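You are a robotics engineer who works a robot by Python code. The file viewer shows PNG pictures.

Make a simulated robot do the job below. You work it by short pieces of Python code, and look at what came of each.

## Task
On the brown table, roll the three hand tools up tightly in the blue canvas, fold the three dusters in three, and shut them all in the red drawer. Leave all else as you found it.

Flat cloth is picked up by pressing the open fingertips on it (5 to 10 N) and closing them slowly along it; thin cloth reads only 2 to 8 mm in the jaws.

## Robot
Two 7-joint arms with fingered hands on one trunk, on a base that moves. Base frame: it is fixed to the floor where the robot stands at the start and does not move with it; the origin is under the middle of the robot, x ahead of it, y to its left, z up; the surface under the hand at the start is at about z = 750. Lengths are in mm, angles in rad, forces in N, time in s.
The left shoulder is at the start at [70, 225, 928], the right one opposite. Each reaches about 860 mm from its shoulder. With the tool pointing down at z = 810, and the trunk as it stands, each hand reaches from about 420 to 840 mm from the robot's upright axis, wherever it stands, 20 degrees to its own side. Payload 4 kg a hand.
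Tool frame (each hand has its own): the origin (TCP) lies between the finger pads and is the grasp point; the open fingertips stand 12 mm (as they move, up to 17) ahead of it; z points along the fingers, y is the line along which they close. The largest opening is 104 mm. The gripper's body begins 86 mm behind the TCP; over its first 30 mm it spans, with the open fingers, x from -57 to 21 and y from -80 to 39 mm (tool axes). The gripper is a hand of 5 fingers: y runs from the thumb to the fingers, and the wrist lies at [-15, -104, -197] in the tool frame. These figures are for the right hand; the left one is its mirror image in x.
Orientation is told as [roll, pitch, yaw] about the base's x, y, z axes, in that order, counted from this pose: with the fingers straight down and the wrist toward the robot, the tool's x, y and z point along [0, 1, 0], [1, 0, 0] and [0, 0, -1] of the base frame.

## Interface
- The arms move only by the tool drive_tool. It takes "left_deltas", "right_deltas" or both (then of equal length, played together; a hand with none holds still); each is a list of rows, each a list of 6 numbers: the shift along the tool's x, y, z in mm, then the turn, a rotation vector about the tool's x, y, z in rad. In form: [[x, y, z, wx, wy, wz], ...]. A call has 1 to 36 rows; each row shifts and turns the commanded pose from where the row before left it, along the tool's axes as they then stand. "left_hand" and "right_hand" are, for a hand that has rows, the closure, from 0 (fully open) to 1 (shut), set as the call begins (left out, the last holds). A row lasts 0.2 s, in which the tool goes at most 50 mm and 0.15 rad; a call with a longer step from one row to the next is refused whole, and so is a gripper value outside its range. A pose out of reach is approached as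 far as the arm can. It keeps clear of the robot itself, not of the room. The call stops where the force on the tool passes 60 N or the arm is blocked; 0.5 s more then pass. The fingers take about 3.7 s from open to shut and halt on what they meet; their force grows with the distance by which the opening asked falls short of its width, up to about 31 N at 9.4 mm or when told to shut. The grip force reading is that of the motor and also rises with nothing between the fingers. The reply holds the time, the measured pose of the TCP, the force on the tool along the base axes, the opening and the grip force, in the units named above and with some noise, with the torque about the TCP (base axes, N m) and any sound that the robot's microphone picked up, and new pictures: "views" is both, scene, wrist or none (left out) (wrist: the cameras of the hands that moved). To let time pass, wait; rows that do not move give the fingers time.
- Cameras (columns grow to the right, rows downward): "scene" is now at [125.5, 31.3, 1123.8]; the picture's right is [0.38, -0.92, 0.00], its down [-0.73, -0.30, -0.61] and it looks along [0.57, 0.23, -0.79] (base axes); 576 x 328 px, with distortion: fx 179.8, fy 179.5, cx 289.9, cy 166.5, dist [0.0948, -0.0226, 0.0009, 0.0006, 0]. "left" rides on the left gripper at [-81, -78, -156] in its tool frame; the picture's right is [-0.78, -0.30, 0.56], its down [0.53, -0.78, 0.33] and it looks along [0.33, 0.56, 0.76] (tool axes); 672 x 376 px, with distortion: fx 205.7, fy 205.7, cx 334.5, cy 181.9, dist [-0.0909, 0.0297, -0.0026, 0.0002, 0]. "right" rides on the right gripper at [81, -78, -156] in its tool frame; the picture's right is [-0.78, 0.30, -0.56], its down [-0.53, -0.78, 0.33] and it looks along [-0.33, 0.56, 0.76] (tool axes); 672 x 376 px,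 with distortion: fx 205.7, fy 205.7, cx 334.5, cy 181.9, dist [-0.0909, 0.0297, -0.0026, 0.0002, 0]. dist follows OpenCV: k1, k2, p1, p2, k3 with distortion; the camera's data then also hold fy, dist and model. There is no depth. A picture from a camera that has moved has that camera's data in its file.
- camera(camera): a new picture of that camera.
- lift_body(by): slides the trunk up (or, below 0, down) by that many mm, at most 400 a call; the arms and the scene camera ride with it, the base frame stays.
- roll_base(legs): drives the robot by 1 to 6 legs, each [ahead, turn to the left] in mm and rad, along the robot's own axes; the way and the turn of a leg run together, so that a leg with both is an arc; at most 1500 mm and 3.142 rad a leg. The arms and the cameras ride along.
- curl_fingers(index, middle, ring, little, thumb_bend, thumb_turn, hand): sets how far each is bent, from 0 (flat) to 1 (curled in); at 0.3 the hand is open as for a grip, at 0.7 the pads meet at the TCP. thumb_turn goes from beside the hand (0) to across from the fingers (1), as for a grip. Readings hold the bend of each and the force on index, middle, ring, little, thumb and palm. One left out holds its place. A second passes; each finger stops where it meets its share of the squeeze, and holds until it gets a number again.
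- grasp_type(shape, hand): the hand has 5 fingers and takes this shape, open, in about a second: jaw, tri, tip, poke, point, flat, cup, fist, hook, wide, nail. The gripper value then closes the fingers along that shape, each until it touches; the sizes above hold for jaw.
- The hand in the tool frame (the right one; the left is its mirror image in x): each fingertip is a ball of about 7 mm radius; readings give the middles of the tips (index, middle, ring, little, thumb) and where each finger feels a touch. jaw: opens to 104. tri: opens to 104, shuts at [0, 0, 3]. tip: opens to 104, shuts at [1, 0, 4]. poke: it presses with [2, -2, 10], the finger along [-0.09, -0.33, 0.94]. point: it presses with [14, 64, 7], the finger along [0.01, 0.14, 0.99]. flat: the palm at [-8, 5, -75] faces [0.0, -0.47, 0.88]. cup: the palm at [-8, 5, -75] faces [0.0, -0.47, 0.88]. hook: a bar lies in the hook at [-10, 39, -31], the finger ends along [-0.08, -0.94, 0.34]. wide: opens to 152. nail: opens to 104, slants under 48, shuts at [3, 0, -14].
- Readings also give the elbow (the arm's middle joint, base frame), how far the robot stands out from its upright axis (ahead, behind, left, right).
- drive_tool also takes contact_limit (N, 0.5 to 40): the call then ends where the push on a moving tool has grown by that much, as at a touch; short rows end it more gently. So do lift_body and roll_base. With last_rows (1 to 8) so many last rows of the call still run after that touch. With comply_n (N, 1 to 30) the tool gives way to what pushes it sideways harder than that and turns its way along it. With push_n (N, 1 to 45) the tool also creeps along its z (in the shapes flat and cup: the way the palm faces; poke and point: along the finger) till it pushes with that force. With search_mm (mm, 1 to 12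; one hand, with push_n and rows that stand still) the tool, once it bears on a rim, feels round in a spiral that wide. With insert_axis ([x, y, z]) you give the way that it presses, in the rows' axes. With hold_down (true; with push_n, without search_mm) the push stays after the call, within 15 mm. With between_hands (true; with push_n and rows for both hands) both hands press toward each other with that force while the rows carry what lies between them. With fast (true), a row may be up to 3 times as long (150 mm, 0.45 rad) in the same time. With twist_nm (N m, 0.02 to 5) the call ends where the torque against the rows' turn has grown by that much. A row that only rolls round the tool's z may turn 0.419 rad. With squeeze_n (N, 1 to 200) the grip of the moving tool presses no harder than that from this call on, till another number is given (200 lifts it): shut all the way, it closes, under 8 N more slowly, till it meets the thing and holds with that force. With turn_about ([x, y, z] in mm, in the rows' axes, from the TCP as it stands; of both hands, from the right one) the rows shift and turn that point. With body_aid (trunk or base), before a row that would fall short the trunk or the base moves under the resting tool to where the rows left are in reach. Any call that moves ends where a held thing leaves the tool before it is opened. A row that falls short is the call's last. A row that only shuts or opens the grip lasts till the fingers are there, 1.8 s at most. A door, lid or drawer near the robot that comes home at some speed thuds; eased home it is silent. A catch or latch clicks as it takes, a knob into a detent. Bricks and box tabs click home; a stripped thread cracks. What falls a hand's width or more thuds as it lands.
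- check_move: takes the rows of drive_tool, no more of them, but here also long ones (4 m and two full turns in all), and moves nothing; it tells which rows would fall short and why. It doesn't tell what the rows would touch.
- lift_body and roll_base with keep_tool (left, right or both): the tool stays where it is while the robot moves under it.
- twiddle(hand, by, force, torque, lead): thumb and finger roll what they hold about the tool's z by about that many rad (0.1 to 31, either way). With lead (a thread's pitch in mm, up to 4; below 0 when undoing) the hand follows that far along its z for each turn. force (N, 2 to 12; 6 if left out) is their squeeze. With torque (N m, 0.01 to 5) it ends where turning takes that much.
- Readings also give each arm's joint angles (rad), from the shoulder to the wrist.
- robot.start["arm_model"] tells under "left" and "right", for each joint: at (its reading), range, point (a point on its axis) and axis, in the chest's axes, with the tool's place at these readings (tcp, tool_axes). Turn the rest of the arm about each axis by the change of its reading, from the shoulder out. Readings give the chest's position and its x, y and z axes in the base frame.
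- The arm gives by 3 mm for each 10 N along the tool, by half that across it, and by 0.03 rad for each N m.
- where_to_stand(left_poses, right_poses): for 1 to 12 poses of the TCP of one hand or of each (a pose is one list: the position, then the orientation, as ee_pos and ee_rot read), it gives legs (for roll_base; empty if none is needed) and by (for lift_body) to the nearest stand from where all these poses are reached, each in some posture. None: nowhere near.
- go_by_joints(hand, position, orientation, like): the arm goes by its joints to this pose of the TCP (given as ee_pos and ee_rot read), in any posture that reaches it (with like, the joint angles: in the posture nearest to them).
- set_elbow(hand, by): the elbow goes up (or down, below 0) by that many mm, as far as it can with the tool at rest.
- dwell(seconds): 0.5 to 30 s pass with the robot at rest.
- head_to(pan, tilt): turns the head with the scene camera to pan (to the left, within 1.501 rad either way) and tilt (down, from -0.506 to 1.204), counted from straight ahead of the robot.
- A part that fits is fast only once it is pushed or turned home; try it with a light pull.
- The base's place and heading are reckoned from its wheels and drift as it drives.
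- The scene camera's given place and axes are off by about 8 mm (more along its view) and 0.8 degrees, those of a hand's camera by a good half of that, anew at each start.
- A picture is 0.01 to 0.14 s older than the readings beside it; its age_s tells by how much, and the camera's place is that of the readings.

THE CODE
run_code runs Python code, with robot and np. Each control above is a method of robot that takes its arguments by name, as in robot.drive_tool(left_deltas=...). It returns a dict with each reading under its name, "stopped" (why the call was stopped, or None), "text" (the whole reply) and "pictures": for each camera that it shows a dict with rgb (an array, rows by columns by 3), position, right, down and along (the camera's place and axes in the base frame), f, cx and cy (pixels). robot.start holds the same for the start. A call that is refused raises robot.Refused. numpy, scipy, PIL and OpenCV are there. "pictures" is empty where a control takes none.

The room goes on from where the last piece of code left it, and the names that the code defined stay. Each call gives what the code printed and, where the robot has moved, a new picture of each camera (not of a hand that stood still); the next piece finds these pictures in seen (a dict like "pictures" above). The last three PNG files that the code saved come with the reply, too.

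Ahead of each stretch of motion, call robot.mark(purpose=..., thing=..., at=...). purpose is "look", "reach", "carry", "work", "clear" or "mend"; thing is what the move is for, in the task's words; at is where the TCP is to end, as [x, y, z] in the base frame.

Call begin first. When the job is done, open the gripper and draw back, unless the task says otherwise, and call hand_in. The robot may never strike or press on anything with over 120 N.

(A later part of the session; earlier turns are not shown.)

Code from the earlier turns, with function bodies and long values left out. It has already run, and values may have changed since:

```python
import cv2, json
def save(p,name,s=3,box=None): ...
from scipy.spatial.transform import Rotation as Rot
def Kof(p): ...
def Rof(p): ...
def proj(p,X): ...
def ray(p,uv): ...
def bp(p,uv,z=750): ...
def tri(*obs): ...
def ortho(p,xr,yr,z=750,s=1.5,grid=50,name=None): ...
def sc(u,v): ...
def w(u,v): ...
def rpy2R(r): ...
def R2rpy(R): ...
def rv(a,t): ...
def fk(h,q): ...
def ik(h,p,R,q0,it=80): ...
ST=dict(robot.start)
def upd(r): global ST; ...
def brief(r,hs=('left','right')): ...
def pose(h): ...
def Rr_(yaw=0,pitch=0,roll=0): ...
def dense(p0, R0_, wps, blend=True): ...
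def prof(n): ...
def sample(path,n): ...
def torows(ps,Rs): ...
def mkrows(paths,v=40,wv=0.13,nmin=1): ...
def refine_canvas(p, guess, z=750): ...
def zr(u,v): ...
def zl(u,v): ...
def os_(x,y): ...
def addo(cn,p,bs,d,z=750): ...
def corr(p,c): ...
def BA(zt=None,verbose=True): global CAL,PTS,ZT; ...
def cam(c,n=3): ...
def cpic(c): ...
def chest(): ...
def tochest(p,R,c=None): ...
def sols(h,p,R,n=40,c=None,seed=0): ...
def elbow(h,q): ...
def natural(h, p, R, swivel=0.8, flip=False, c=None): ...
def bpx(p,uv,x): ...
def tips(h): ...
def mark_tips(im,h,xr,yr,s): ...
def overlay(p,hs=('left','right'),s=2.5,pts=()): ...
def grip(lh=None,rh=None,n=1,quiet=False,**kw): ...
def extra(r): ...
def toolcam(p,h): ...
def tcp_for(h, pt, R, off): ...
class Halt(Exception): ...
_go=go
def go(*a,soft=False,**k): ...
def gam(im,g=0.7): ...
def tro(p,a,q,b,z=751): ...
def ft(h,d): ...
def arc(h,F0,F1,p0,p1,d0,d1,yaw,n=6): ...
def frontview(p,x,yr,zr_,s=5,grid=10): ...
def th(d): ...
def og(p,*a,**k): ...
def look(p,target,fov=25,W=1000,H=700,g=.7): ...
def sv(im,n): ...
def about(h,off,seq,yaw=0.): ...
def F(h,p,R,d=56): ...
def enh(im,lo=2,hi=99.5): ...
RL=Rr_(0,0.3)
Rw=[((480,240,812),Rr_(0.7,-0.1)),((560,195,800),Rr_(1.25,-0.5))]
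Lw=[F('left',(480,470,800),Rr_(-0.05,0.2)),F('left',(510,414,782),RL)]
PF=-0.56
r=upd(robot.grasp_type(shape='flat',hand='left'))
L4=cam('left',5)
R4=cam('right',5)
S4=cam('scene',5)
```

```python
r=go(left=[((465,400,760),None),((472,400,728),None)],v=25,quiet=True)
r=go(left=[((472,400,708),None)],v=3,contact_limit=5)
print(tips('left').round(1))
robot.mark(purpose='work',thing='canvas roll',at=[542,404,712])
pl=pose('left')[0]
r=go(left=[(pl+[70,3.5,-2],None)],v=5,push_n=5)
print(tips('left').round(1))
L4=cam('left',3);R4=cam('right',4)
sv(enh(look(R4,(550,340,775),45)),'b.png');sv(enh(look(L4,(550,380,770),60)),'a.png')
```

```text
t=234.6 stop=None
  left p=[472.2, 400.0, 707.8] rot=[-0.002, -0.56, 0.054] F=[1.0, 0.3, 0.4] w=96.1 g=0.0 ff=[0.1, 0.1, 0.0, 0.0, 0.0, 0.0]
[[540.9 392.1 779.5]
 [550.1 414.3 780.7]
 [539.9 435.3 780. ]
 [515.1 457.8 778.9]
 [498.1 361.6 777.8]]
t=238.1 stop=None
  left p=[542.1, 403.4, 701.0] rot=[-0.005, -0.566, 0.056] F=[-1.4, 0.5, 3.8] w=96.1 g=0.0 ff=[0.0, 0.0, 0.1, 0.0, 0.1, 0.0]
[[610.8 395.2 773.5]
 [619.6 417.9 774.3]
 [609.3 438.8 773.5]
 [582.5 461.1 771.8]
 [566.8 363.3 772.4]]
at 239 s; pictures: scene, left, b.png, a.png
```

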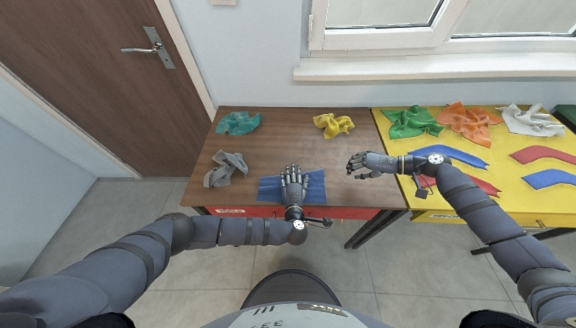

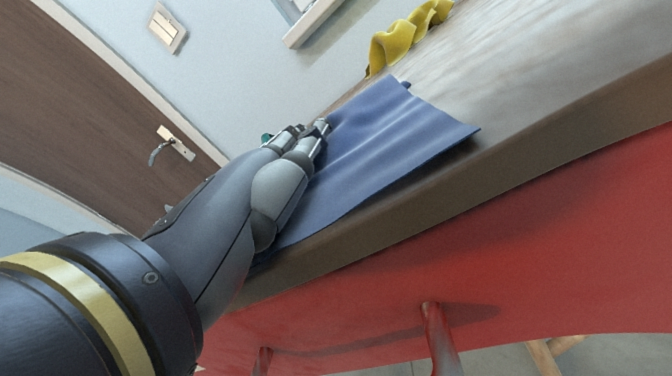

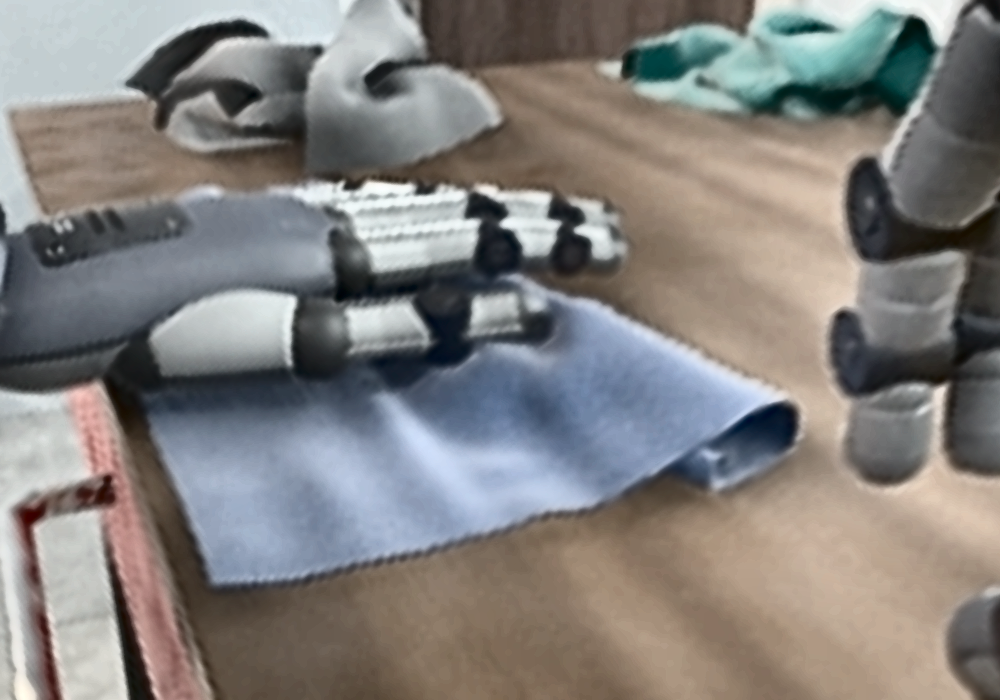

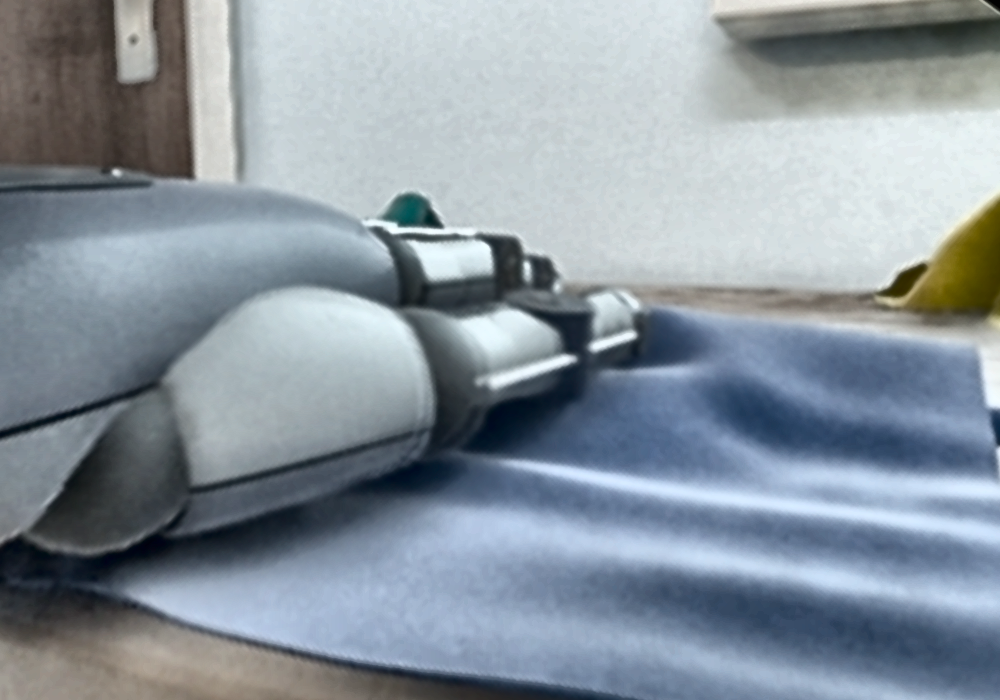

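```python
import inspect
S=cam('scene',4); R4=cam('right',4); L4=cam('left',4)
save(S,'s.png',2); 
sv(look(R4,(550,340,775),45),'r.png')
save(L4,'l.png',2)
```

```text
at 239 s; pictures: s.png, r.png, l.png
```

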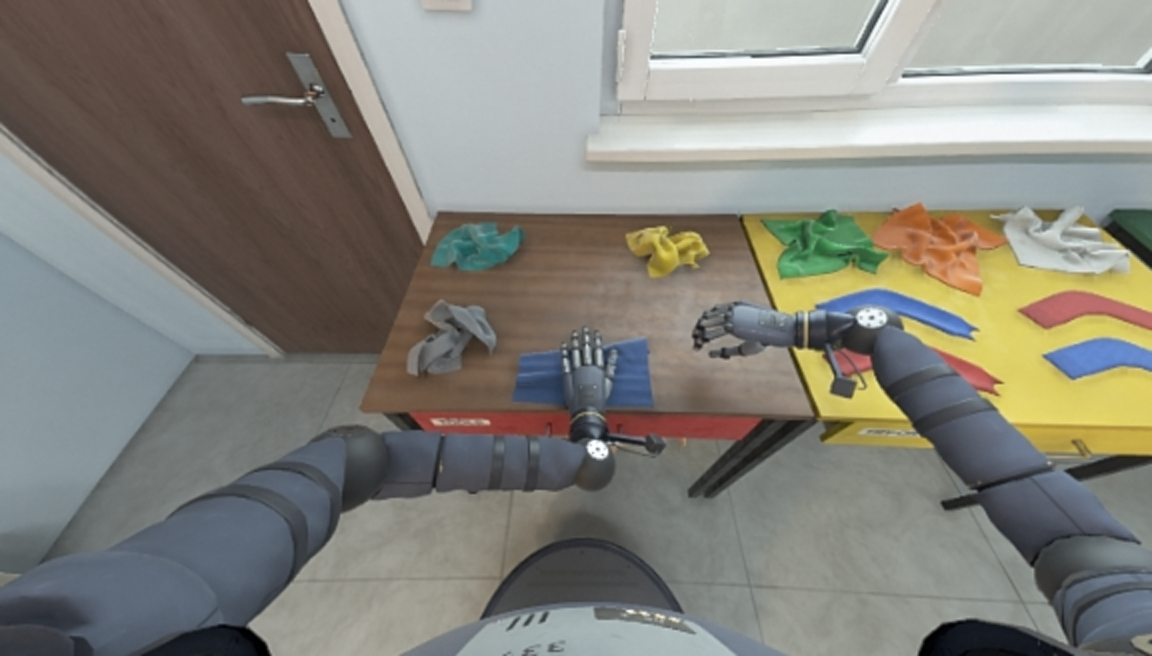

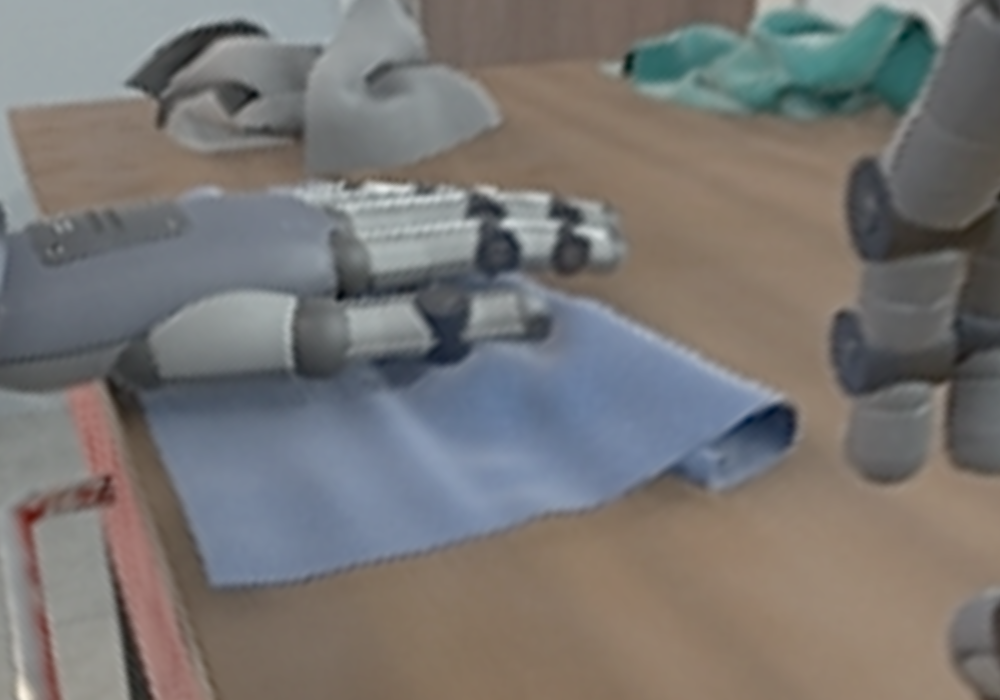

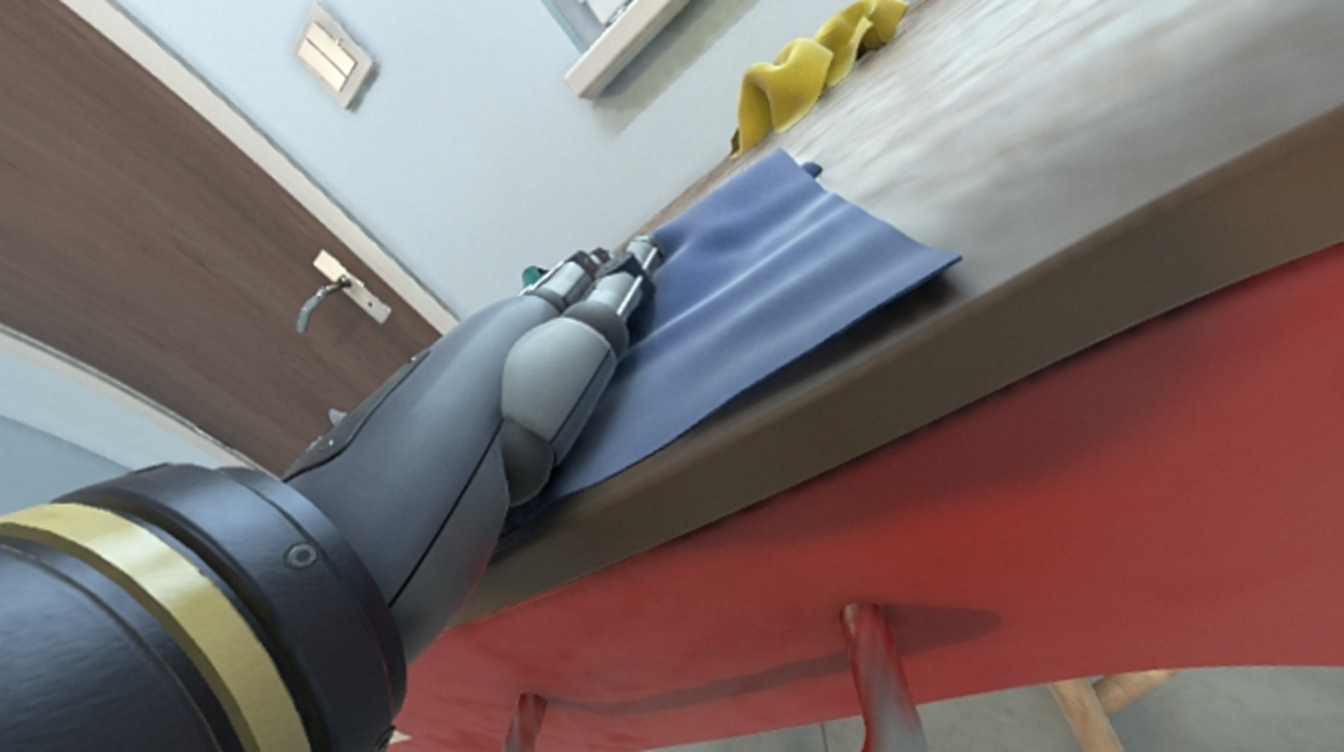

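```python
for k in ST:
    if k.startswith('left'): print(k,ST[k])
print(tips('left').round(0))
im=og(S,(430,800),(230,600),z=760,s=2.5,grid=50); mark_tips(im,'left',(430,800),(230,600),2.5); sv(im,'o.png')
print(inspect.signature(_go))
```

```text
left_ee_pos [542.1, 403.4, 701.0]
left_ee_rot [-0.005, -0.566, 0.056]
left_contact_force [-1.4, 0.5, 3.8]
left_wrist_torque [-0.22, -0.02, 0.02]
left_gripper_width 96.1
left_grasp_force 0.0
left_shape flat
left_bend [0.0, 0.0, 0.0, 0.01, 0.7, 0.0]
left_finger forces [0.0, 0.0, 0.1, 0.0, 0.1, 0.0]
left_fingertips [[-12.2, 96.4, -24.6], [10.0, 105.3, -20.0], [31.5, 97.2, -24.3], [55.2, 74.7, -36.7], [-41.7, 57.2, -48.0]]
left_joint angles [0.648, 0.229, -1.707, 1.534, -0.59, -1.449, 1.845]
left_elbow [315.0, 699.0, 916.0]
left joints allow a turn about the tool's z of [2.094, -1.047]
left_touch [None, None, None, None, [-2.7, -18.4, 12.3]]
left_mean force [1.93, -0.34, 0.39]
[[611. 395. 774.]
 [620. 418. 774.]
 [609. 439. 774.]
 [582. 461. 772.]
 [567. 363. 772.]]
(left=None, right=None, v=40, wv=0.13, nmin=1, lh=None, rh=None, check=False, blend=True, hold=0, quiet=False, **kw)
at 239 s; pictures: o.png
```

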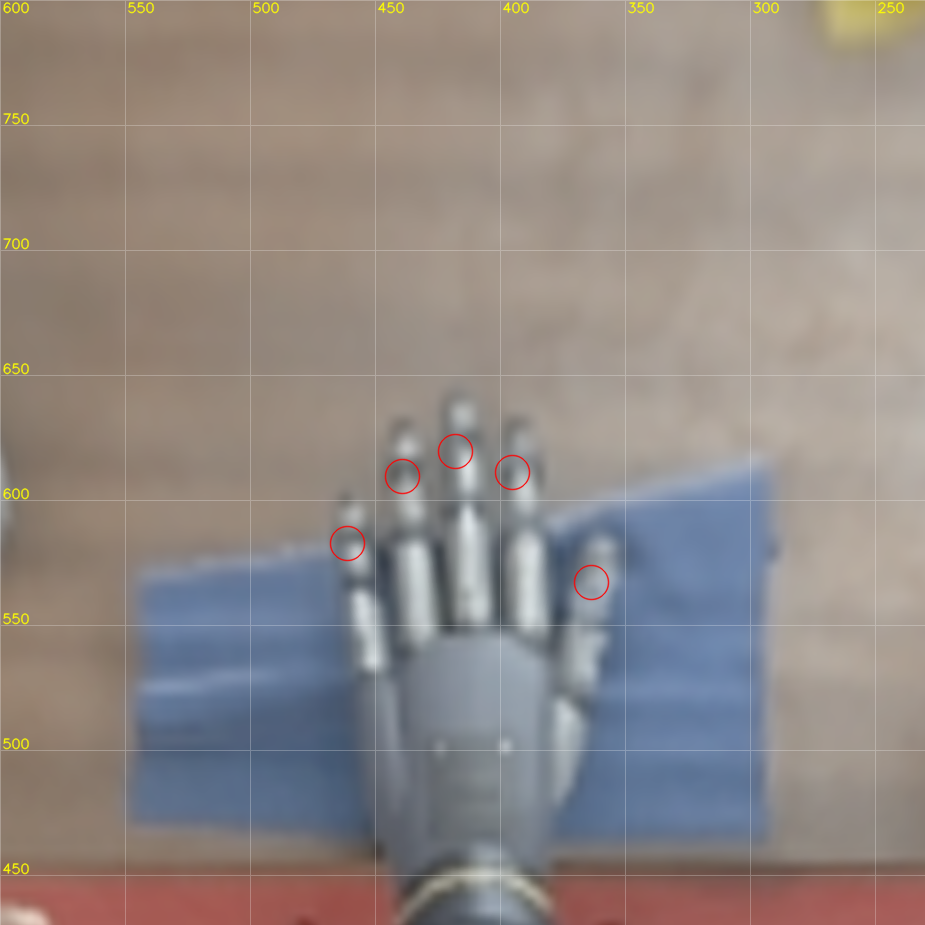

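```python
def lookray(p,target,fov,uv,W=1000,H=700):
    a=np.array(target,float)-p['position'];a/=np.linalg.norm(a)
    rt=np.cross(a,[0,0,1.]);rt/=np.linalg.norm(rt);dn=np.cross(a,rt)
    f=W/2/np.tan(np.radians(fov)/2)
    d=a+(uv[0]-W/2)/f*rt+(uv[1]-H/2)/f*dn
    return p['position'],d/np.linalg.norm(d)
def pixray(p,uv):
    X=bp(p,uv,p['position'][2]-100)
    d=np.array(X)-p['position']; d/=np.linalg.norm(d)
    if d@p['along']<0: d=-d
    return p['position'],d
def meet(*rays):
    A=np.zeros((3,3));b=np.zeros(3)
    for o,d in rays:
        M=np.eye(3)-np.outer(d,d);A+=M;b+=M@o
    X=np.linalg.solve(A,b)
    return X.round(1),[round(float(np.linalg.norm(np.cross(X-o,d))),1) for o,d in rays]
def onplane(ray,ax,val):
    o,d=ray;return (o+d*(val-o[ax])/d[ax]).round(1)
T=(550,340,775)
print('thumb base',meet(lookray(R4,T,45,(140,360)),pixray(L4,(527/2,462/2))))
for nm,uv in dict(far=(796,425),top=(780,395),bot=(785,450),near=(680,470),nb=(715,488),tail=(212,587)).items():
    print(nm,onplane(lookray(R4,T,45,uv),1,290), onplane(lookray(R4,T,45,uv),2,751))
```

```text
thumb base (array([466.3, 387.6, 766.8]), [1.3, 1.3])
far [606.7 290.  764.7] [624.4 311.2 751. ]
top [600.9 290.  774. ] [631.6 328.2 751. ]
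bot [604.2 290.  758.4] [613.1 300.9 751. ]
near [573.9 290.  759.8] [582.8 303.1 751. ]
nb [584.3 290.  752.4] [585.8 292.  751. ]
tail [463.6 290.  758.5] [465.3 301.1 751. ]
at 239 s; pictures: none, as the robot has not moved
```

```python
p0,R0=pose('left')
P=np.array([565,415,768.]); off=R0.T@(P-p0)
R1=Rr_(0.03,-0.46); R2=Rr_(0.0,-0.46)
w1=tcp_for('left',P+[25,0,0],R1,off); w2=tcp_for('left',P+[70,0,-3],R2,off)
robot.mark(purpose='work',thing='blue canvas roll',at=w2.round(0).tolist())
r=go(left=[(w1,R1),(w2,R2)],v=9,push_n=5)
print(tips('left').round(0))
S=cam('scene',4); R4=cam('right',4); L4=cam('left',4)
im=og(S,(430,800),(230,600),z=760,s=2.5,grid=50); mark_tips(im,'left',(430,800),(230,600),2.5); sv(im,'o.png')
sv(look(R4,(580,340,775),55),'r.png')
```

```text
t=242.5 stop=None
  left p=[624.1, 396.3, 703.0] rot=[-0.035, -0.473, 0.021] F=[-2.1, -0.3, 14.5] w=0.0 g=0.0 ff=[0.1, 0.0, 0.1, 0.1, 0.6, 0.0]
   >> left_touch: [-, -, -, -, [-31.8, 49.3, -46.0]]
[[649. 390. 805.]
 [660. 414. 803.]
 [651. 435. 797.]
 [630. 455. 780.]
 [615. 360. 777.]]
at 243 s; pictures: scene, left, o.png, r.png
```

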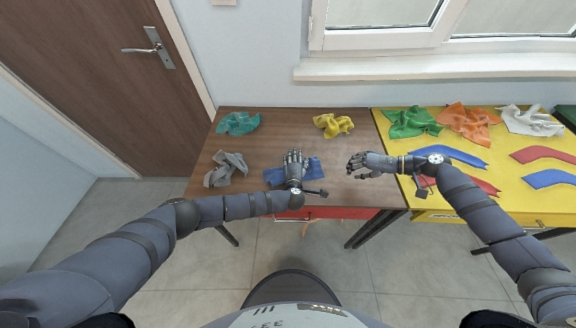

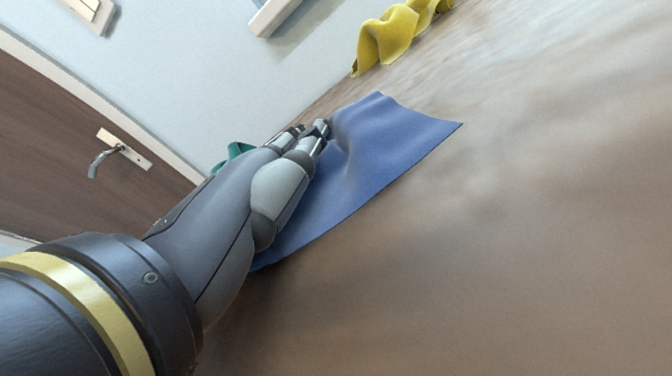

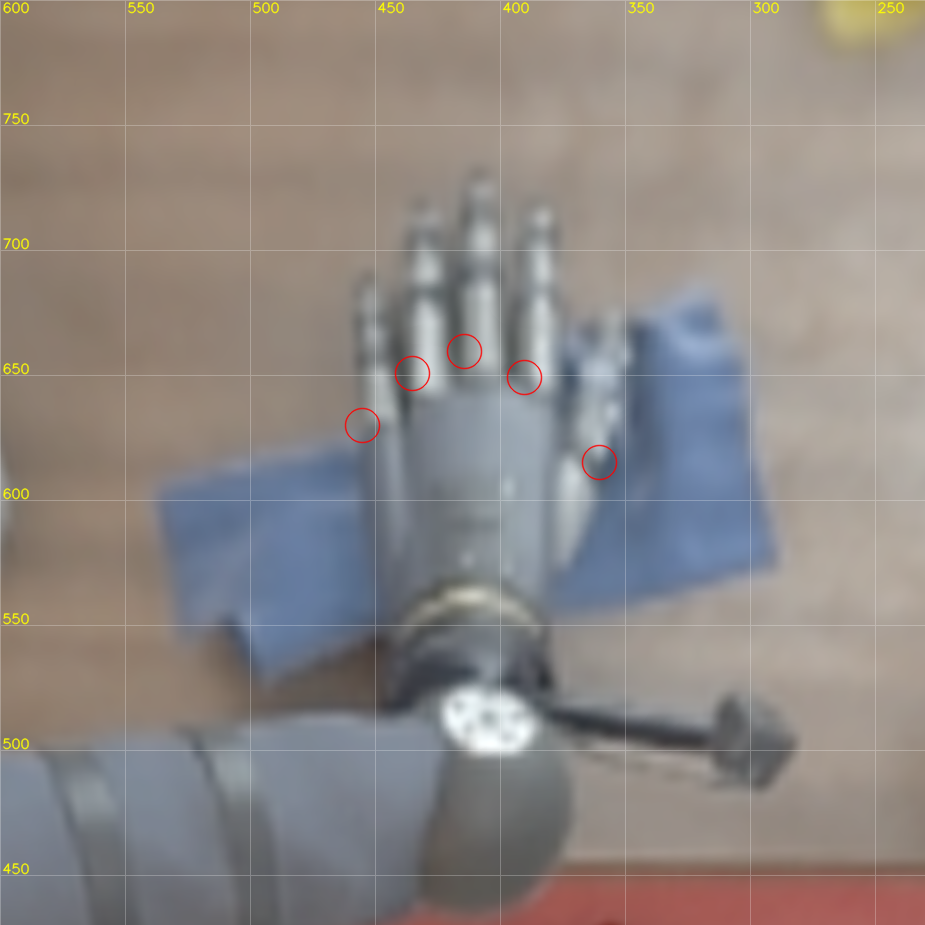

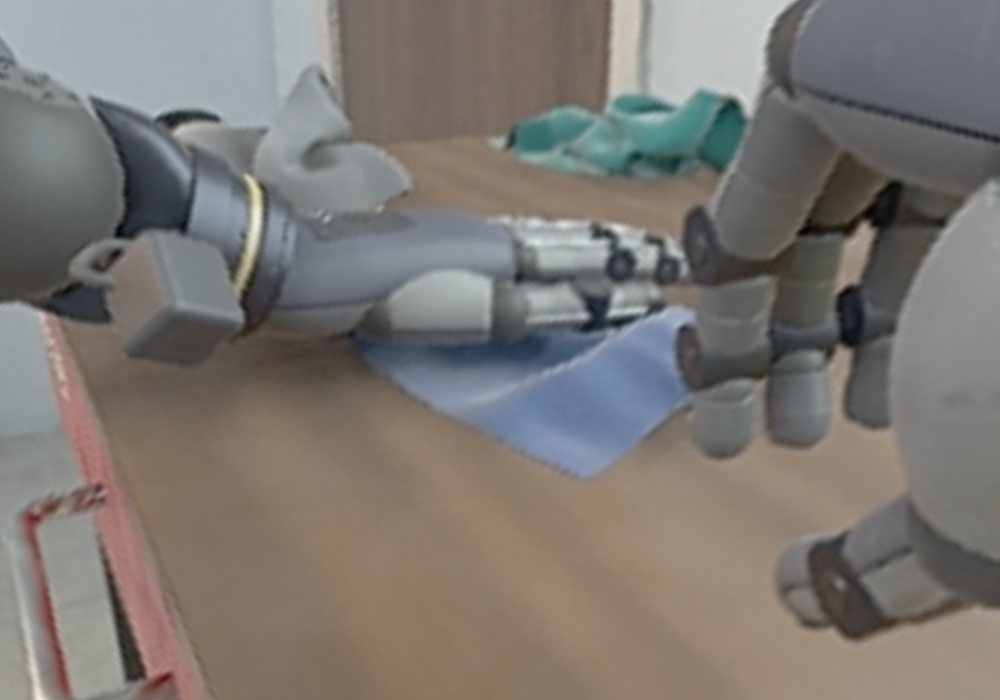

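```python
for k in ('left_shape','left_bend','left_fingertips','left_gripper_width'): print(k,ST[k])
p0,R0=pose('left')
R1=Rr_(0.1,-0.46)
w1=p0+[0,0,30]; w2=np.array([500,405,760.])
robot.mark(purpose='reach',thing='blue canvas roll',at=w2.tolist())
r=go(left=[(w1,R0),(w2,R1)],v=35)
print(tips('left').round(0))
S=cam('scene',4); R4=cam('right',4); L4=cam('left',4)
im=og(S,(430,800),(230,600),z=760,s=2.5,grid=50); mark_tips(im,'left',(430,800),(230,600),2.5); sv(im,'o.png')
sv(look(R4,(600,360,775),50),'r.png')
sv(look(L4,(620,400,760),75),'l.png')
```

```text
left_shape flat
left_bend [0.0, 0.0, 0.0, 0.02, 0.7, 0.05]
left_fingertips [[-13.4, 99.6, -30.3], [10.0, 105.3, -20.0], [31.5, 97.2, -24.3], [53.6, 73.3, -33.4], [-40.0, 55.8, -45.7]]
left_gripper_width 0.0
t=245.8 stop=None
  left p=[615.2, 407.8, 831.3] rot=[0.087, -0.45, -0.005] F=[1.6, -0.5, 0.1] w=96.1 g=0.1 ff=[0.1, 0.0, 0.0, 0.0, 0.0, 0.0]
[[599. 395. 930.]
 [604. 418. 939.]
 [597. 440. 929.]
 [586. 459. 906.]
 [575. 366. 892.]]
at 246 s; pictures: scene, left, o.png, r.png, l.png
```

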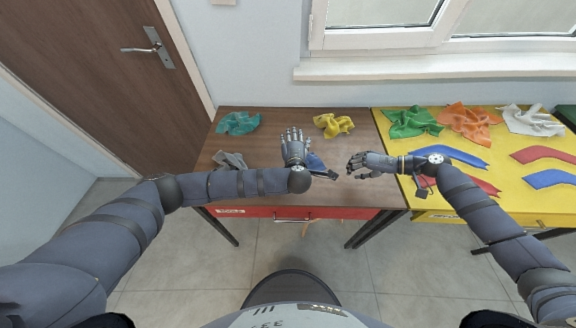

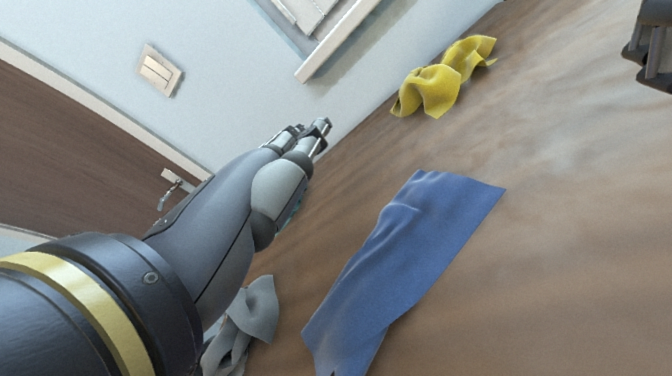

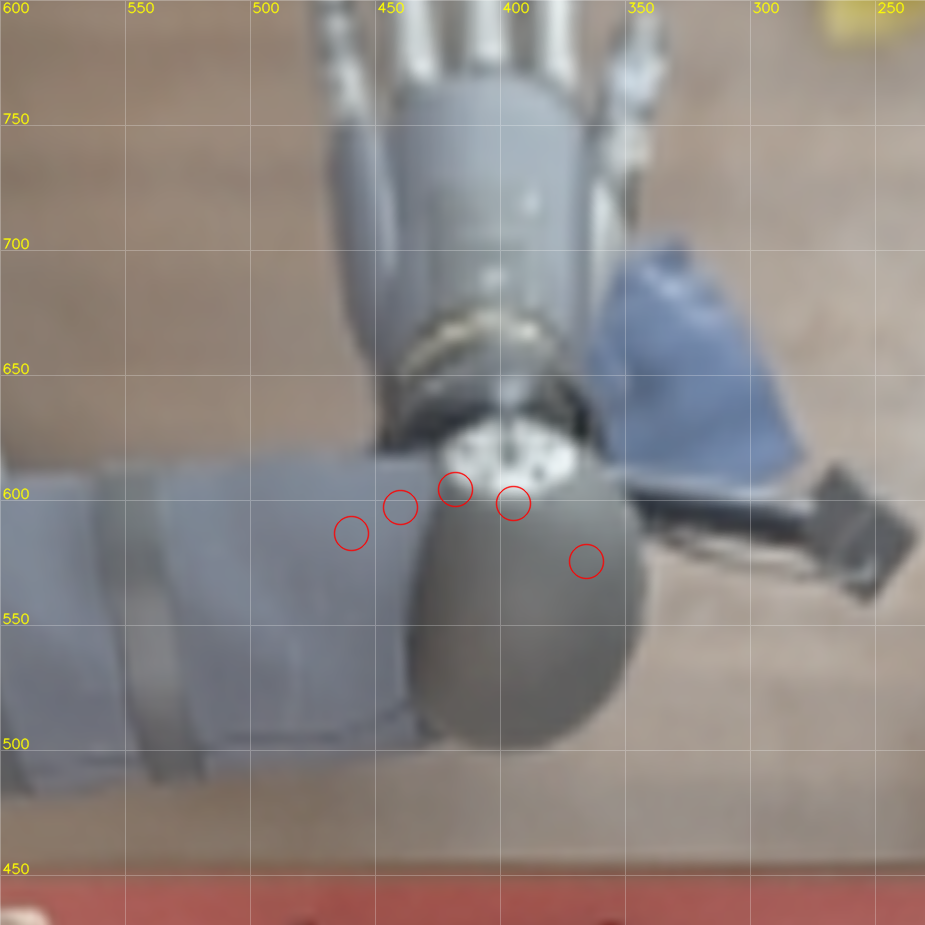

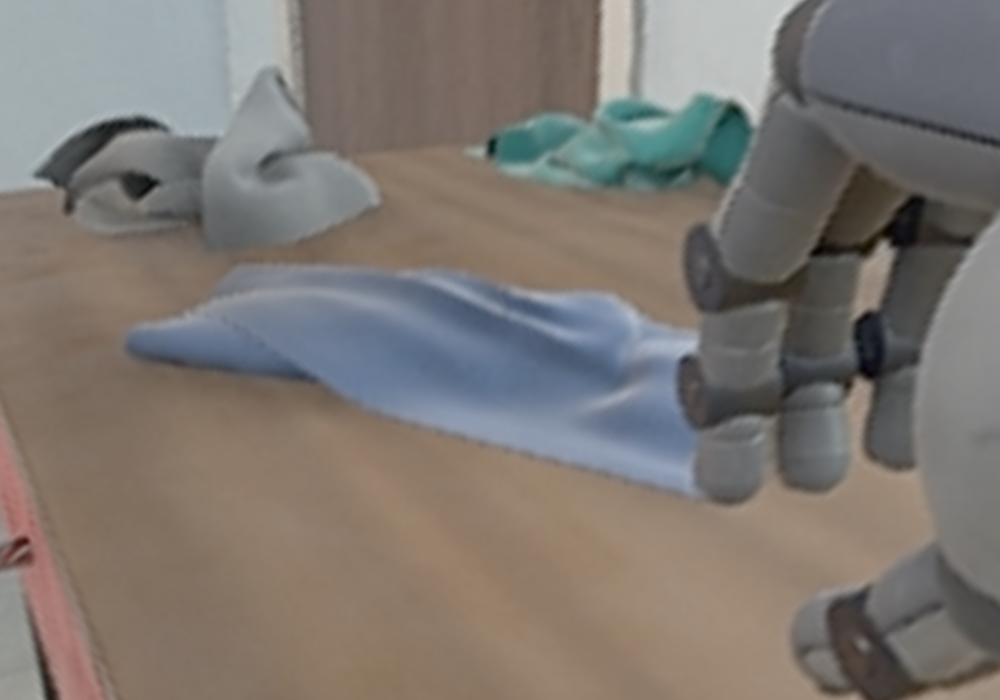

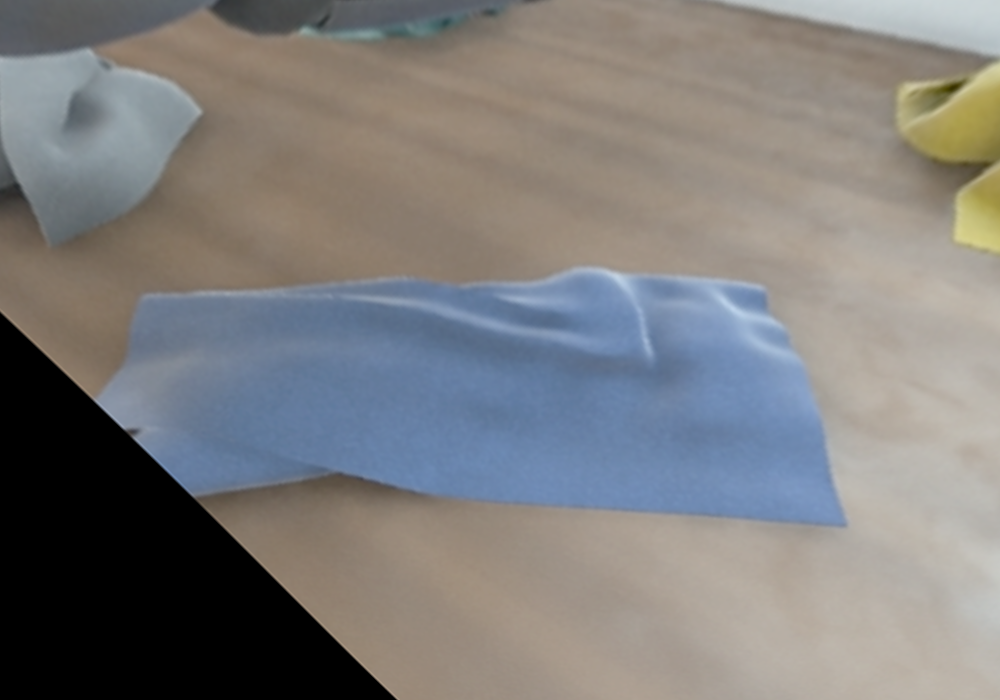

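```python
import types
used={}
for nm,f in list(globals().items()):
    if isinstance(f,types.FunctionType):
        def names(c):
            s=set(c.co_names)
            for k in c.co_consts:
                if isinstance(k,types.CodeType): s|=names(k)
            return s
        for g in names(f.__code__):
            if g in globals() and not callable(globals()[g]) and not isinstance(globals()[g],types.ModuleType): used.setdefault(g,[]).append(nm)
print(used)
```

```text
{'T': ['proj', 'R2rpy', 'fk', 'ik', 'torows', 'chest', 'tochest', 'tips', 'toolcam'], 'R0': ['rpy2R', 'R2rpy'], 'AM': ['fk', 'ik', 'sols', 'natural'], 'ST': ['upd', 'pose', 'chest', 'tips'], 'robot': ['extra', '_cam', 'grip', '_go', 'f'], 'CAL': ['cam', 'BA', 'cpic'], 'S2': ['os_'], 'OBS': ['addo', 'BA'], 'PTS': ['BA'], 'x': ['BA'], 'ZT': ['BA'], 'seen': ['cpic']}
at 246 s; pictures: none, as the robot has not moved
```

```python
def rpy2R(r,_R0=np.array([[0,1,0],[1,0,0],[0,0,-1.]]).T): return Rot.from_euler('xyz',r).as_matrix()@_R0
def R2rpy(R,_R0=np.array([[0,1,0],[1,0,0],[0,0,-1.]]).T): return Rot.from_matrix(R@_R0.T).as_euler('xyz')
print(tips('left').round(0), tips('right').round(0))
im=og(L4,(480,760),(240,590),z=756,s=3,grid=50); sv(im,'o.png')
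save(gam(L4['rgb'],.7),'l.png',4,(280,150,530,376))
```

```text
[[692. 393. 895.]
 [702. 416. 895.]
 [690. 439. 897.]
 [665. 458. 896.]
 [647. 364. 895.]] [[560. 213. 804.]
 [577. 208. 806.]
 [593. 201. 809.]
 [606. 193. 819.]
 [556. 181. 788.]]
at 246 s; pictures: o.png, l.png
```

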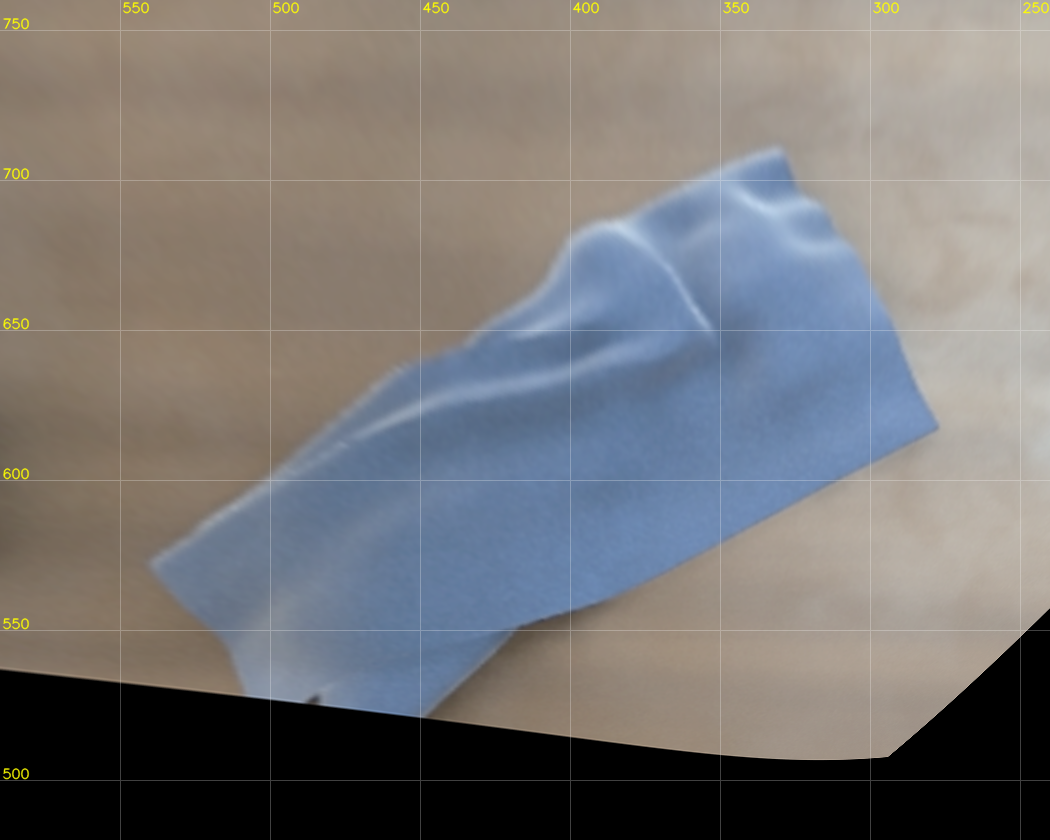

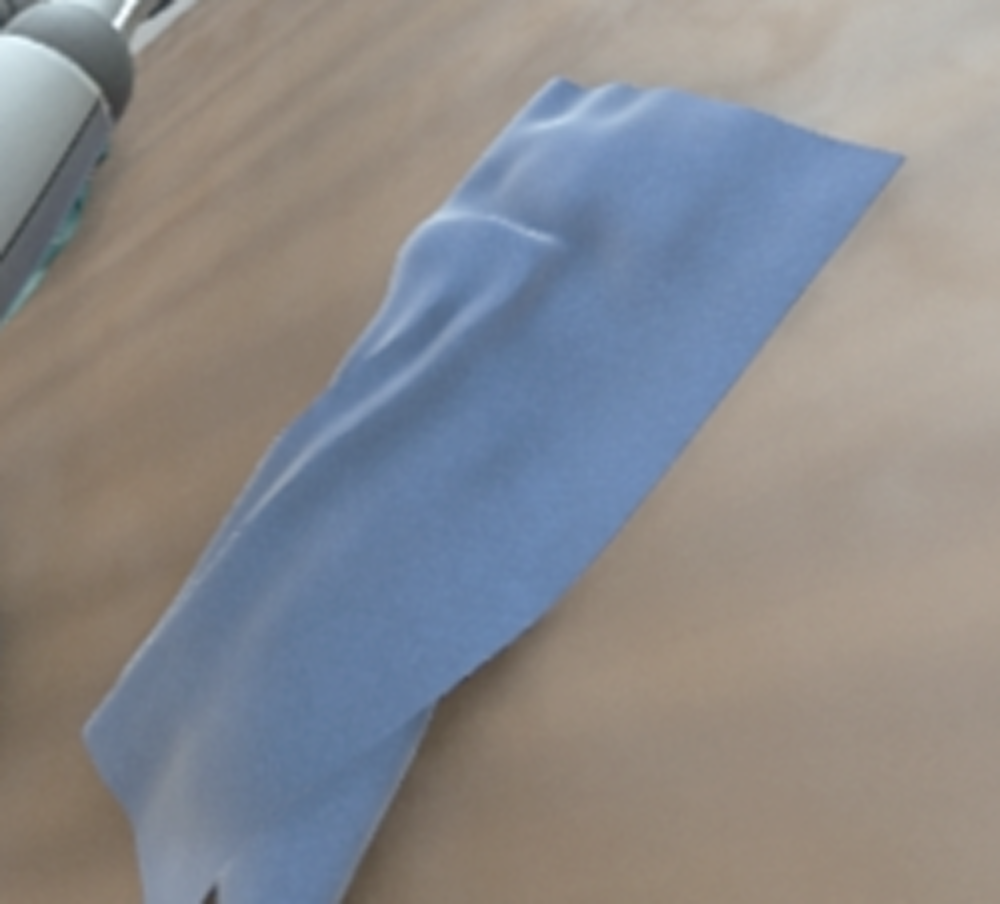

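```python
Ra=Rr_(-0.35,-0.25)
wa=np.array([500,640,860.])
robot.mark(purpose='mend',thing='blue canvas roll',at=wa.tolist())
go(left=[(wa,Ra)],check=True)
r=go(left=[(wa,Ra)],v=45)
S=cam('scene',6); R4=cam('right',4); L4=cam('left',4)
im=og(S,(450,760),(240,590),z=756,s=3,grid=50); sv(im,'o.png')
sv(og(L4,(450,760),(240,590),z=756,s=3,grid=50),'o2.png')
sv(look(L4,(590,430,760),65),'l.png')
```

```text
9 rows: every row is in reach
left fingertips at the last pose, as now bent (base frame): [[578.0, 599.0, 908.0], [596.0, 617.0, 904.0], [594.0, 641.0, 907.0], [578.0, 669.0, 909.0], [527.0, 587.0, 919.0]]
t=247.7 stop=None
  left p=[500.6, 640.5, 860.0] rot=[0.0, -0.251, -0.353] F=[0.4, -0.3, 0.2] w=96.1 g=0.1 ff=[0.0, 0.1, 0.0, 0.1, 0.1, 0.0]
at 248 s; pictures: scene, left, o.png, o2.png, l.png
```

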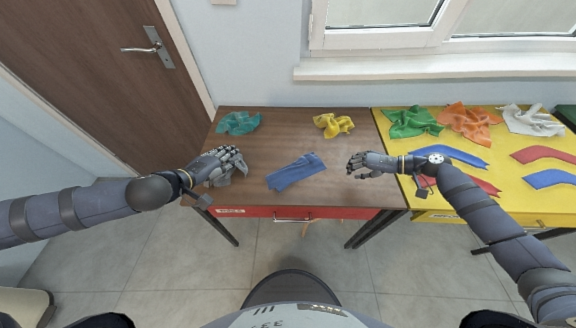

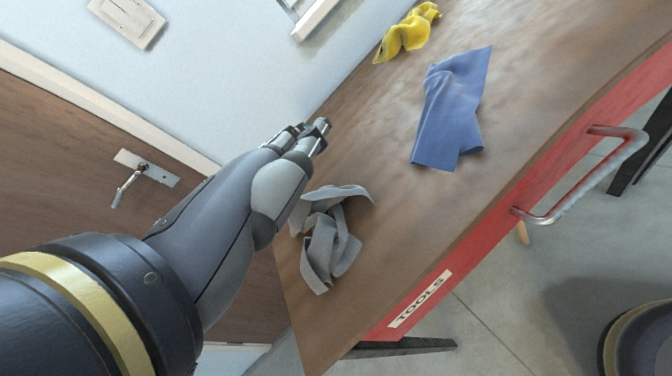

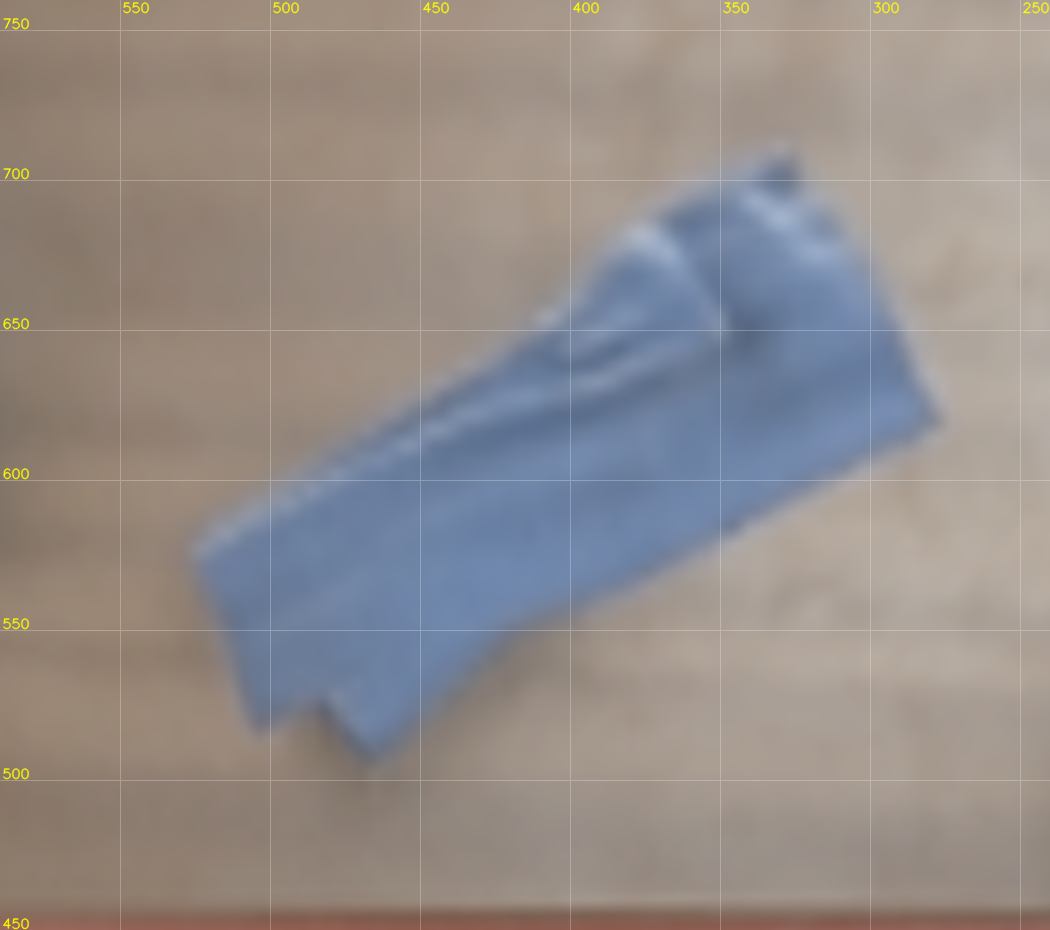

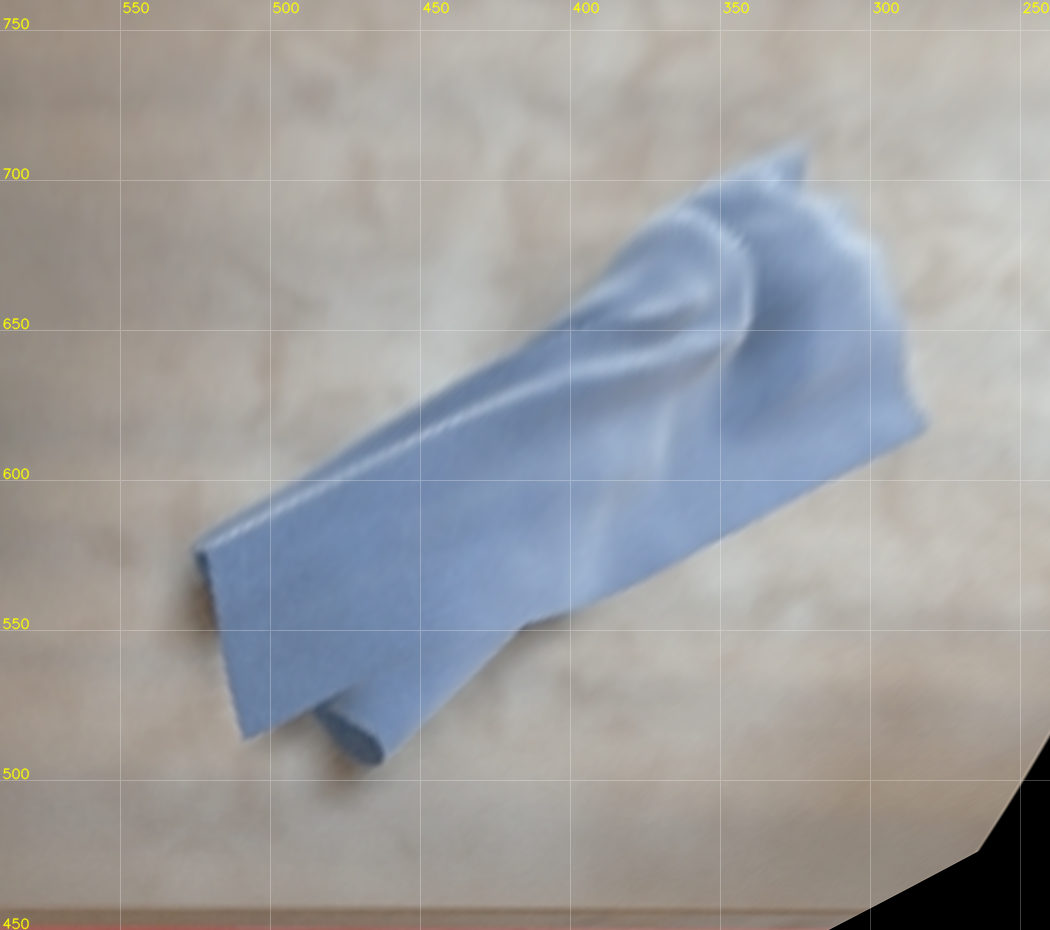

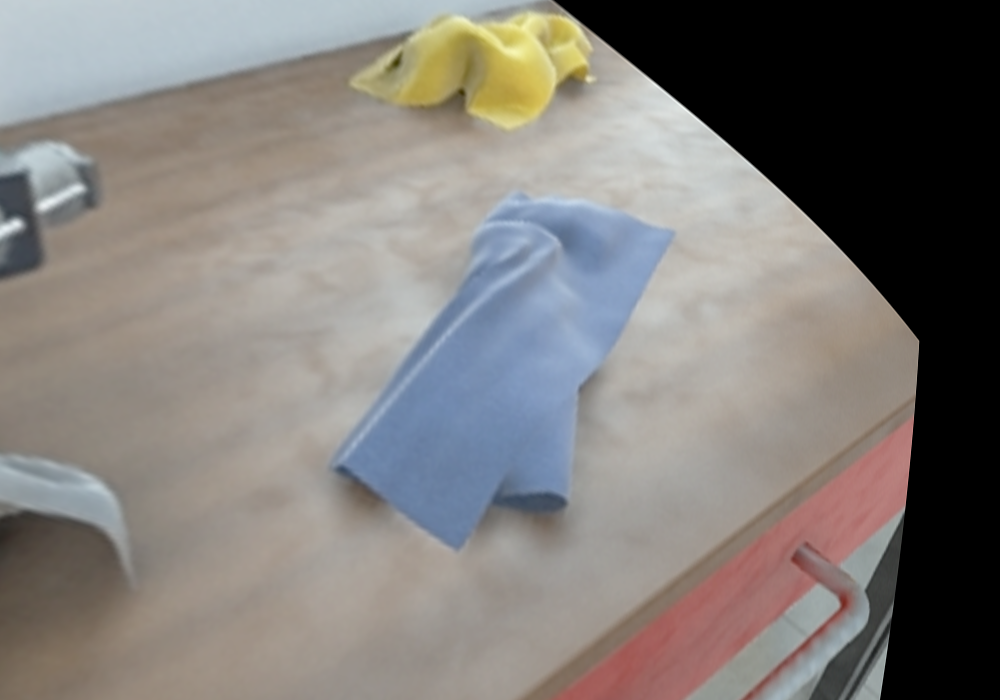

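```python
print('corner',tri((L4,proj(L4,np.array([514,508,756.]))),(S,proj(S,np.array([515,503,756.])))))
sv(og(L4,(480,600),(440,560),z=752,s=7,grid=10),'o2.png')
robot.mark(purpose='mend',thing='blue canvas flap',at=[522,502,770])
r=upd(robot.grasp_type(shape='poke',hand='left'))
print(ST['left_fingertips'],ST['left_bend'])
```

```text
corner (array([519.9, 504.3, 746.6]), array([0.1, 0.1]))
[[-1.6, 2.8, 4.3], [9.3, -3.4, -44.8], [24.5, -7.2, -51.7], [38.4, -9.0, -55.4], [-11.8, 0.4, -40.1]] [0.71, 0.92, 0.93, 0.92, 1.0, 0.95]
at 249 s; pictures: scene, left, o2.png
```

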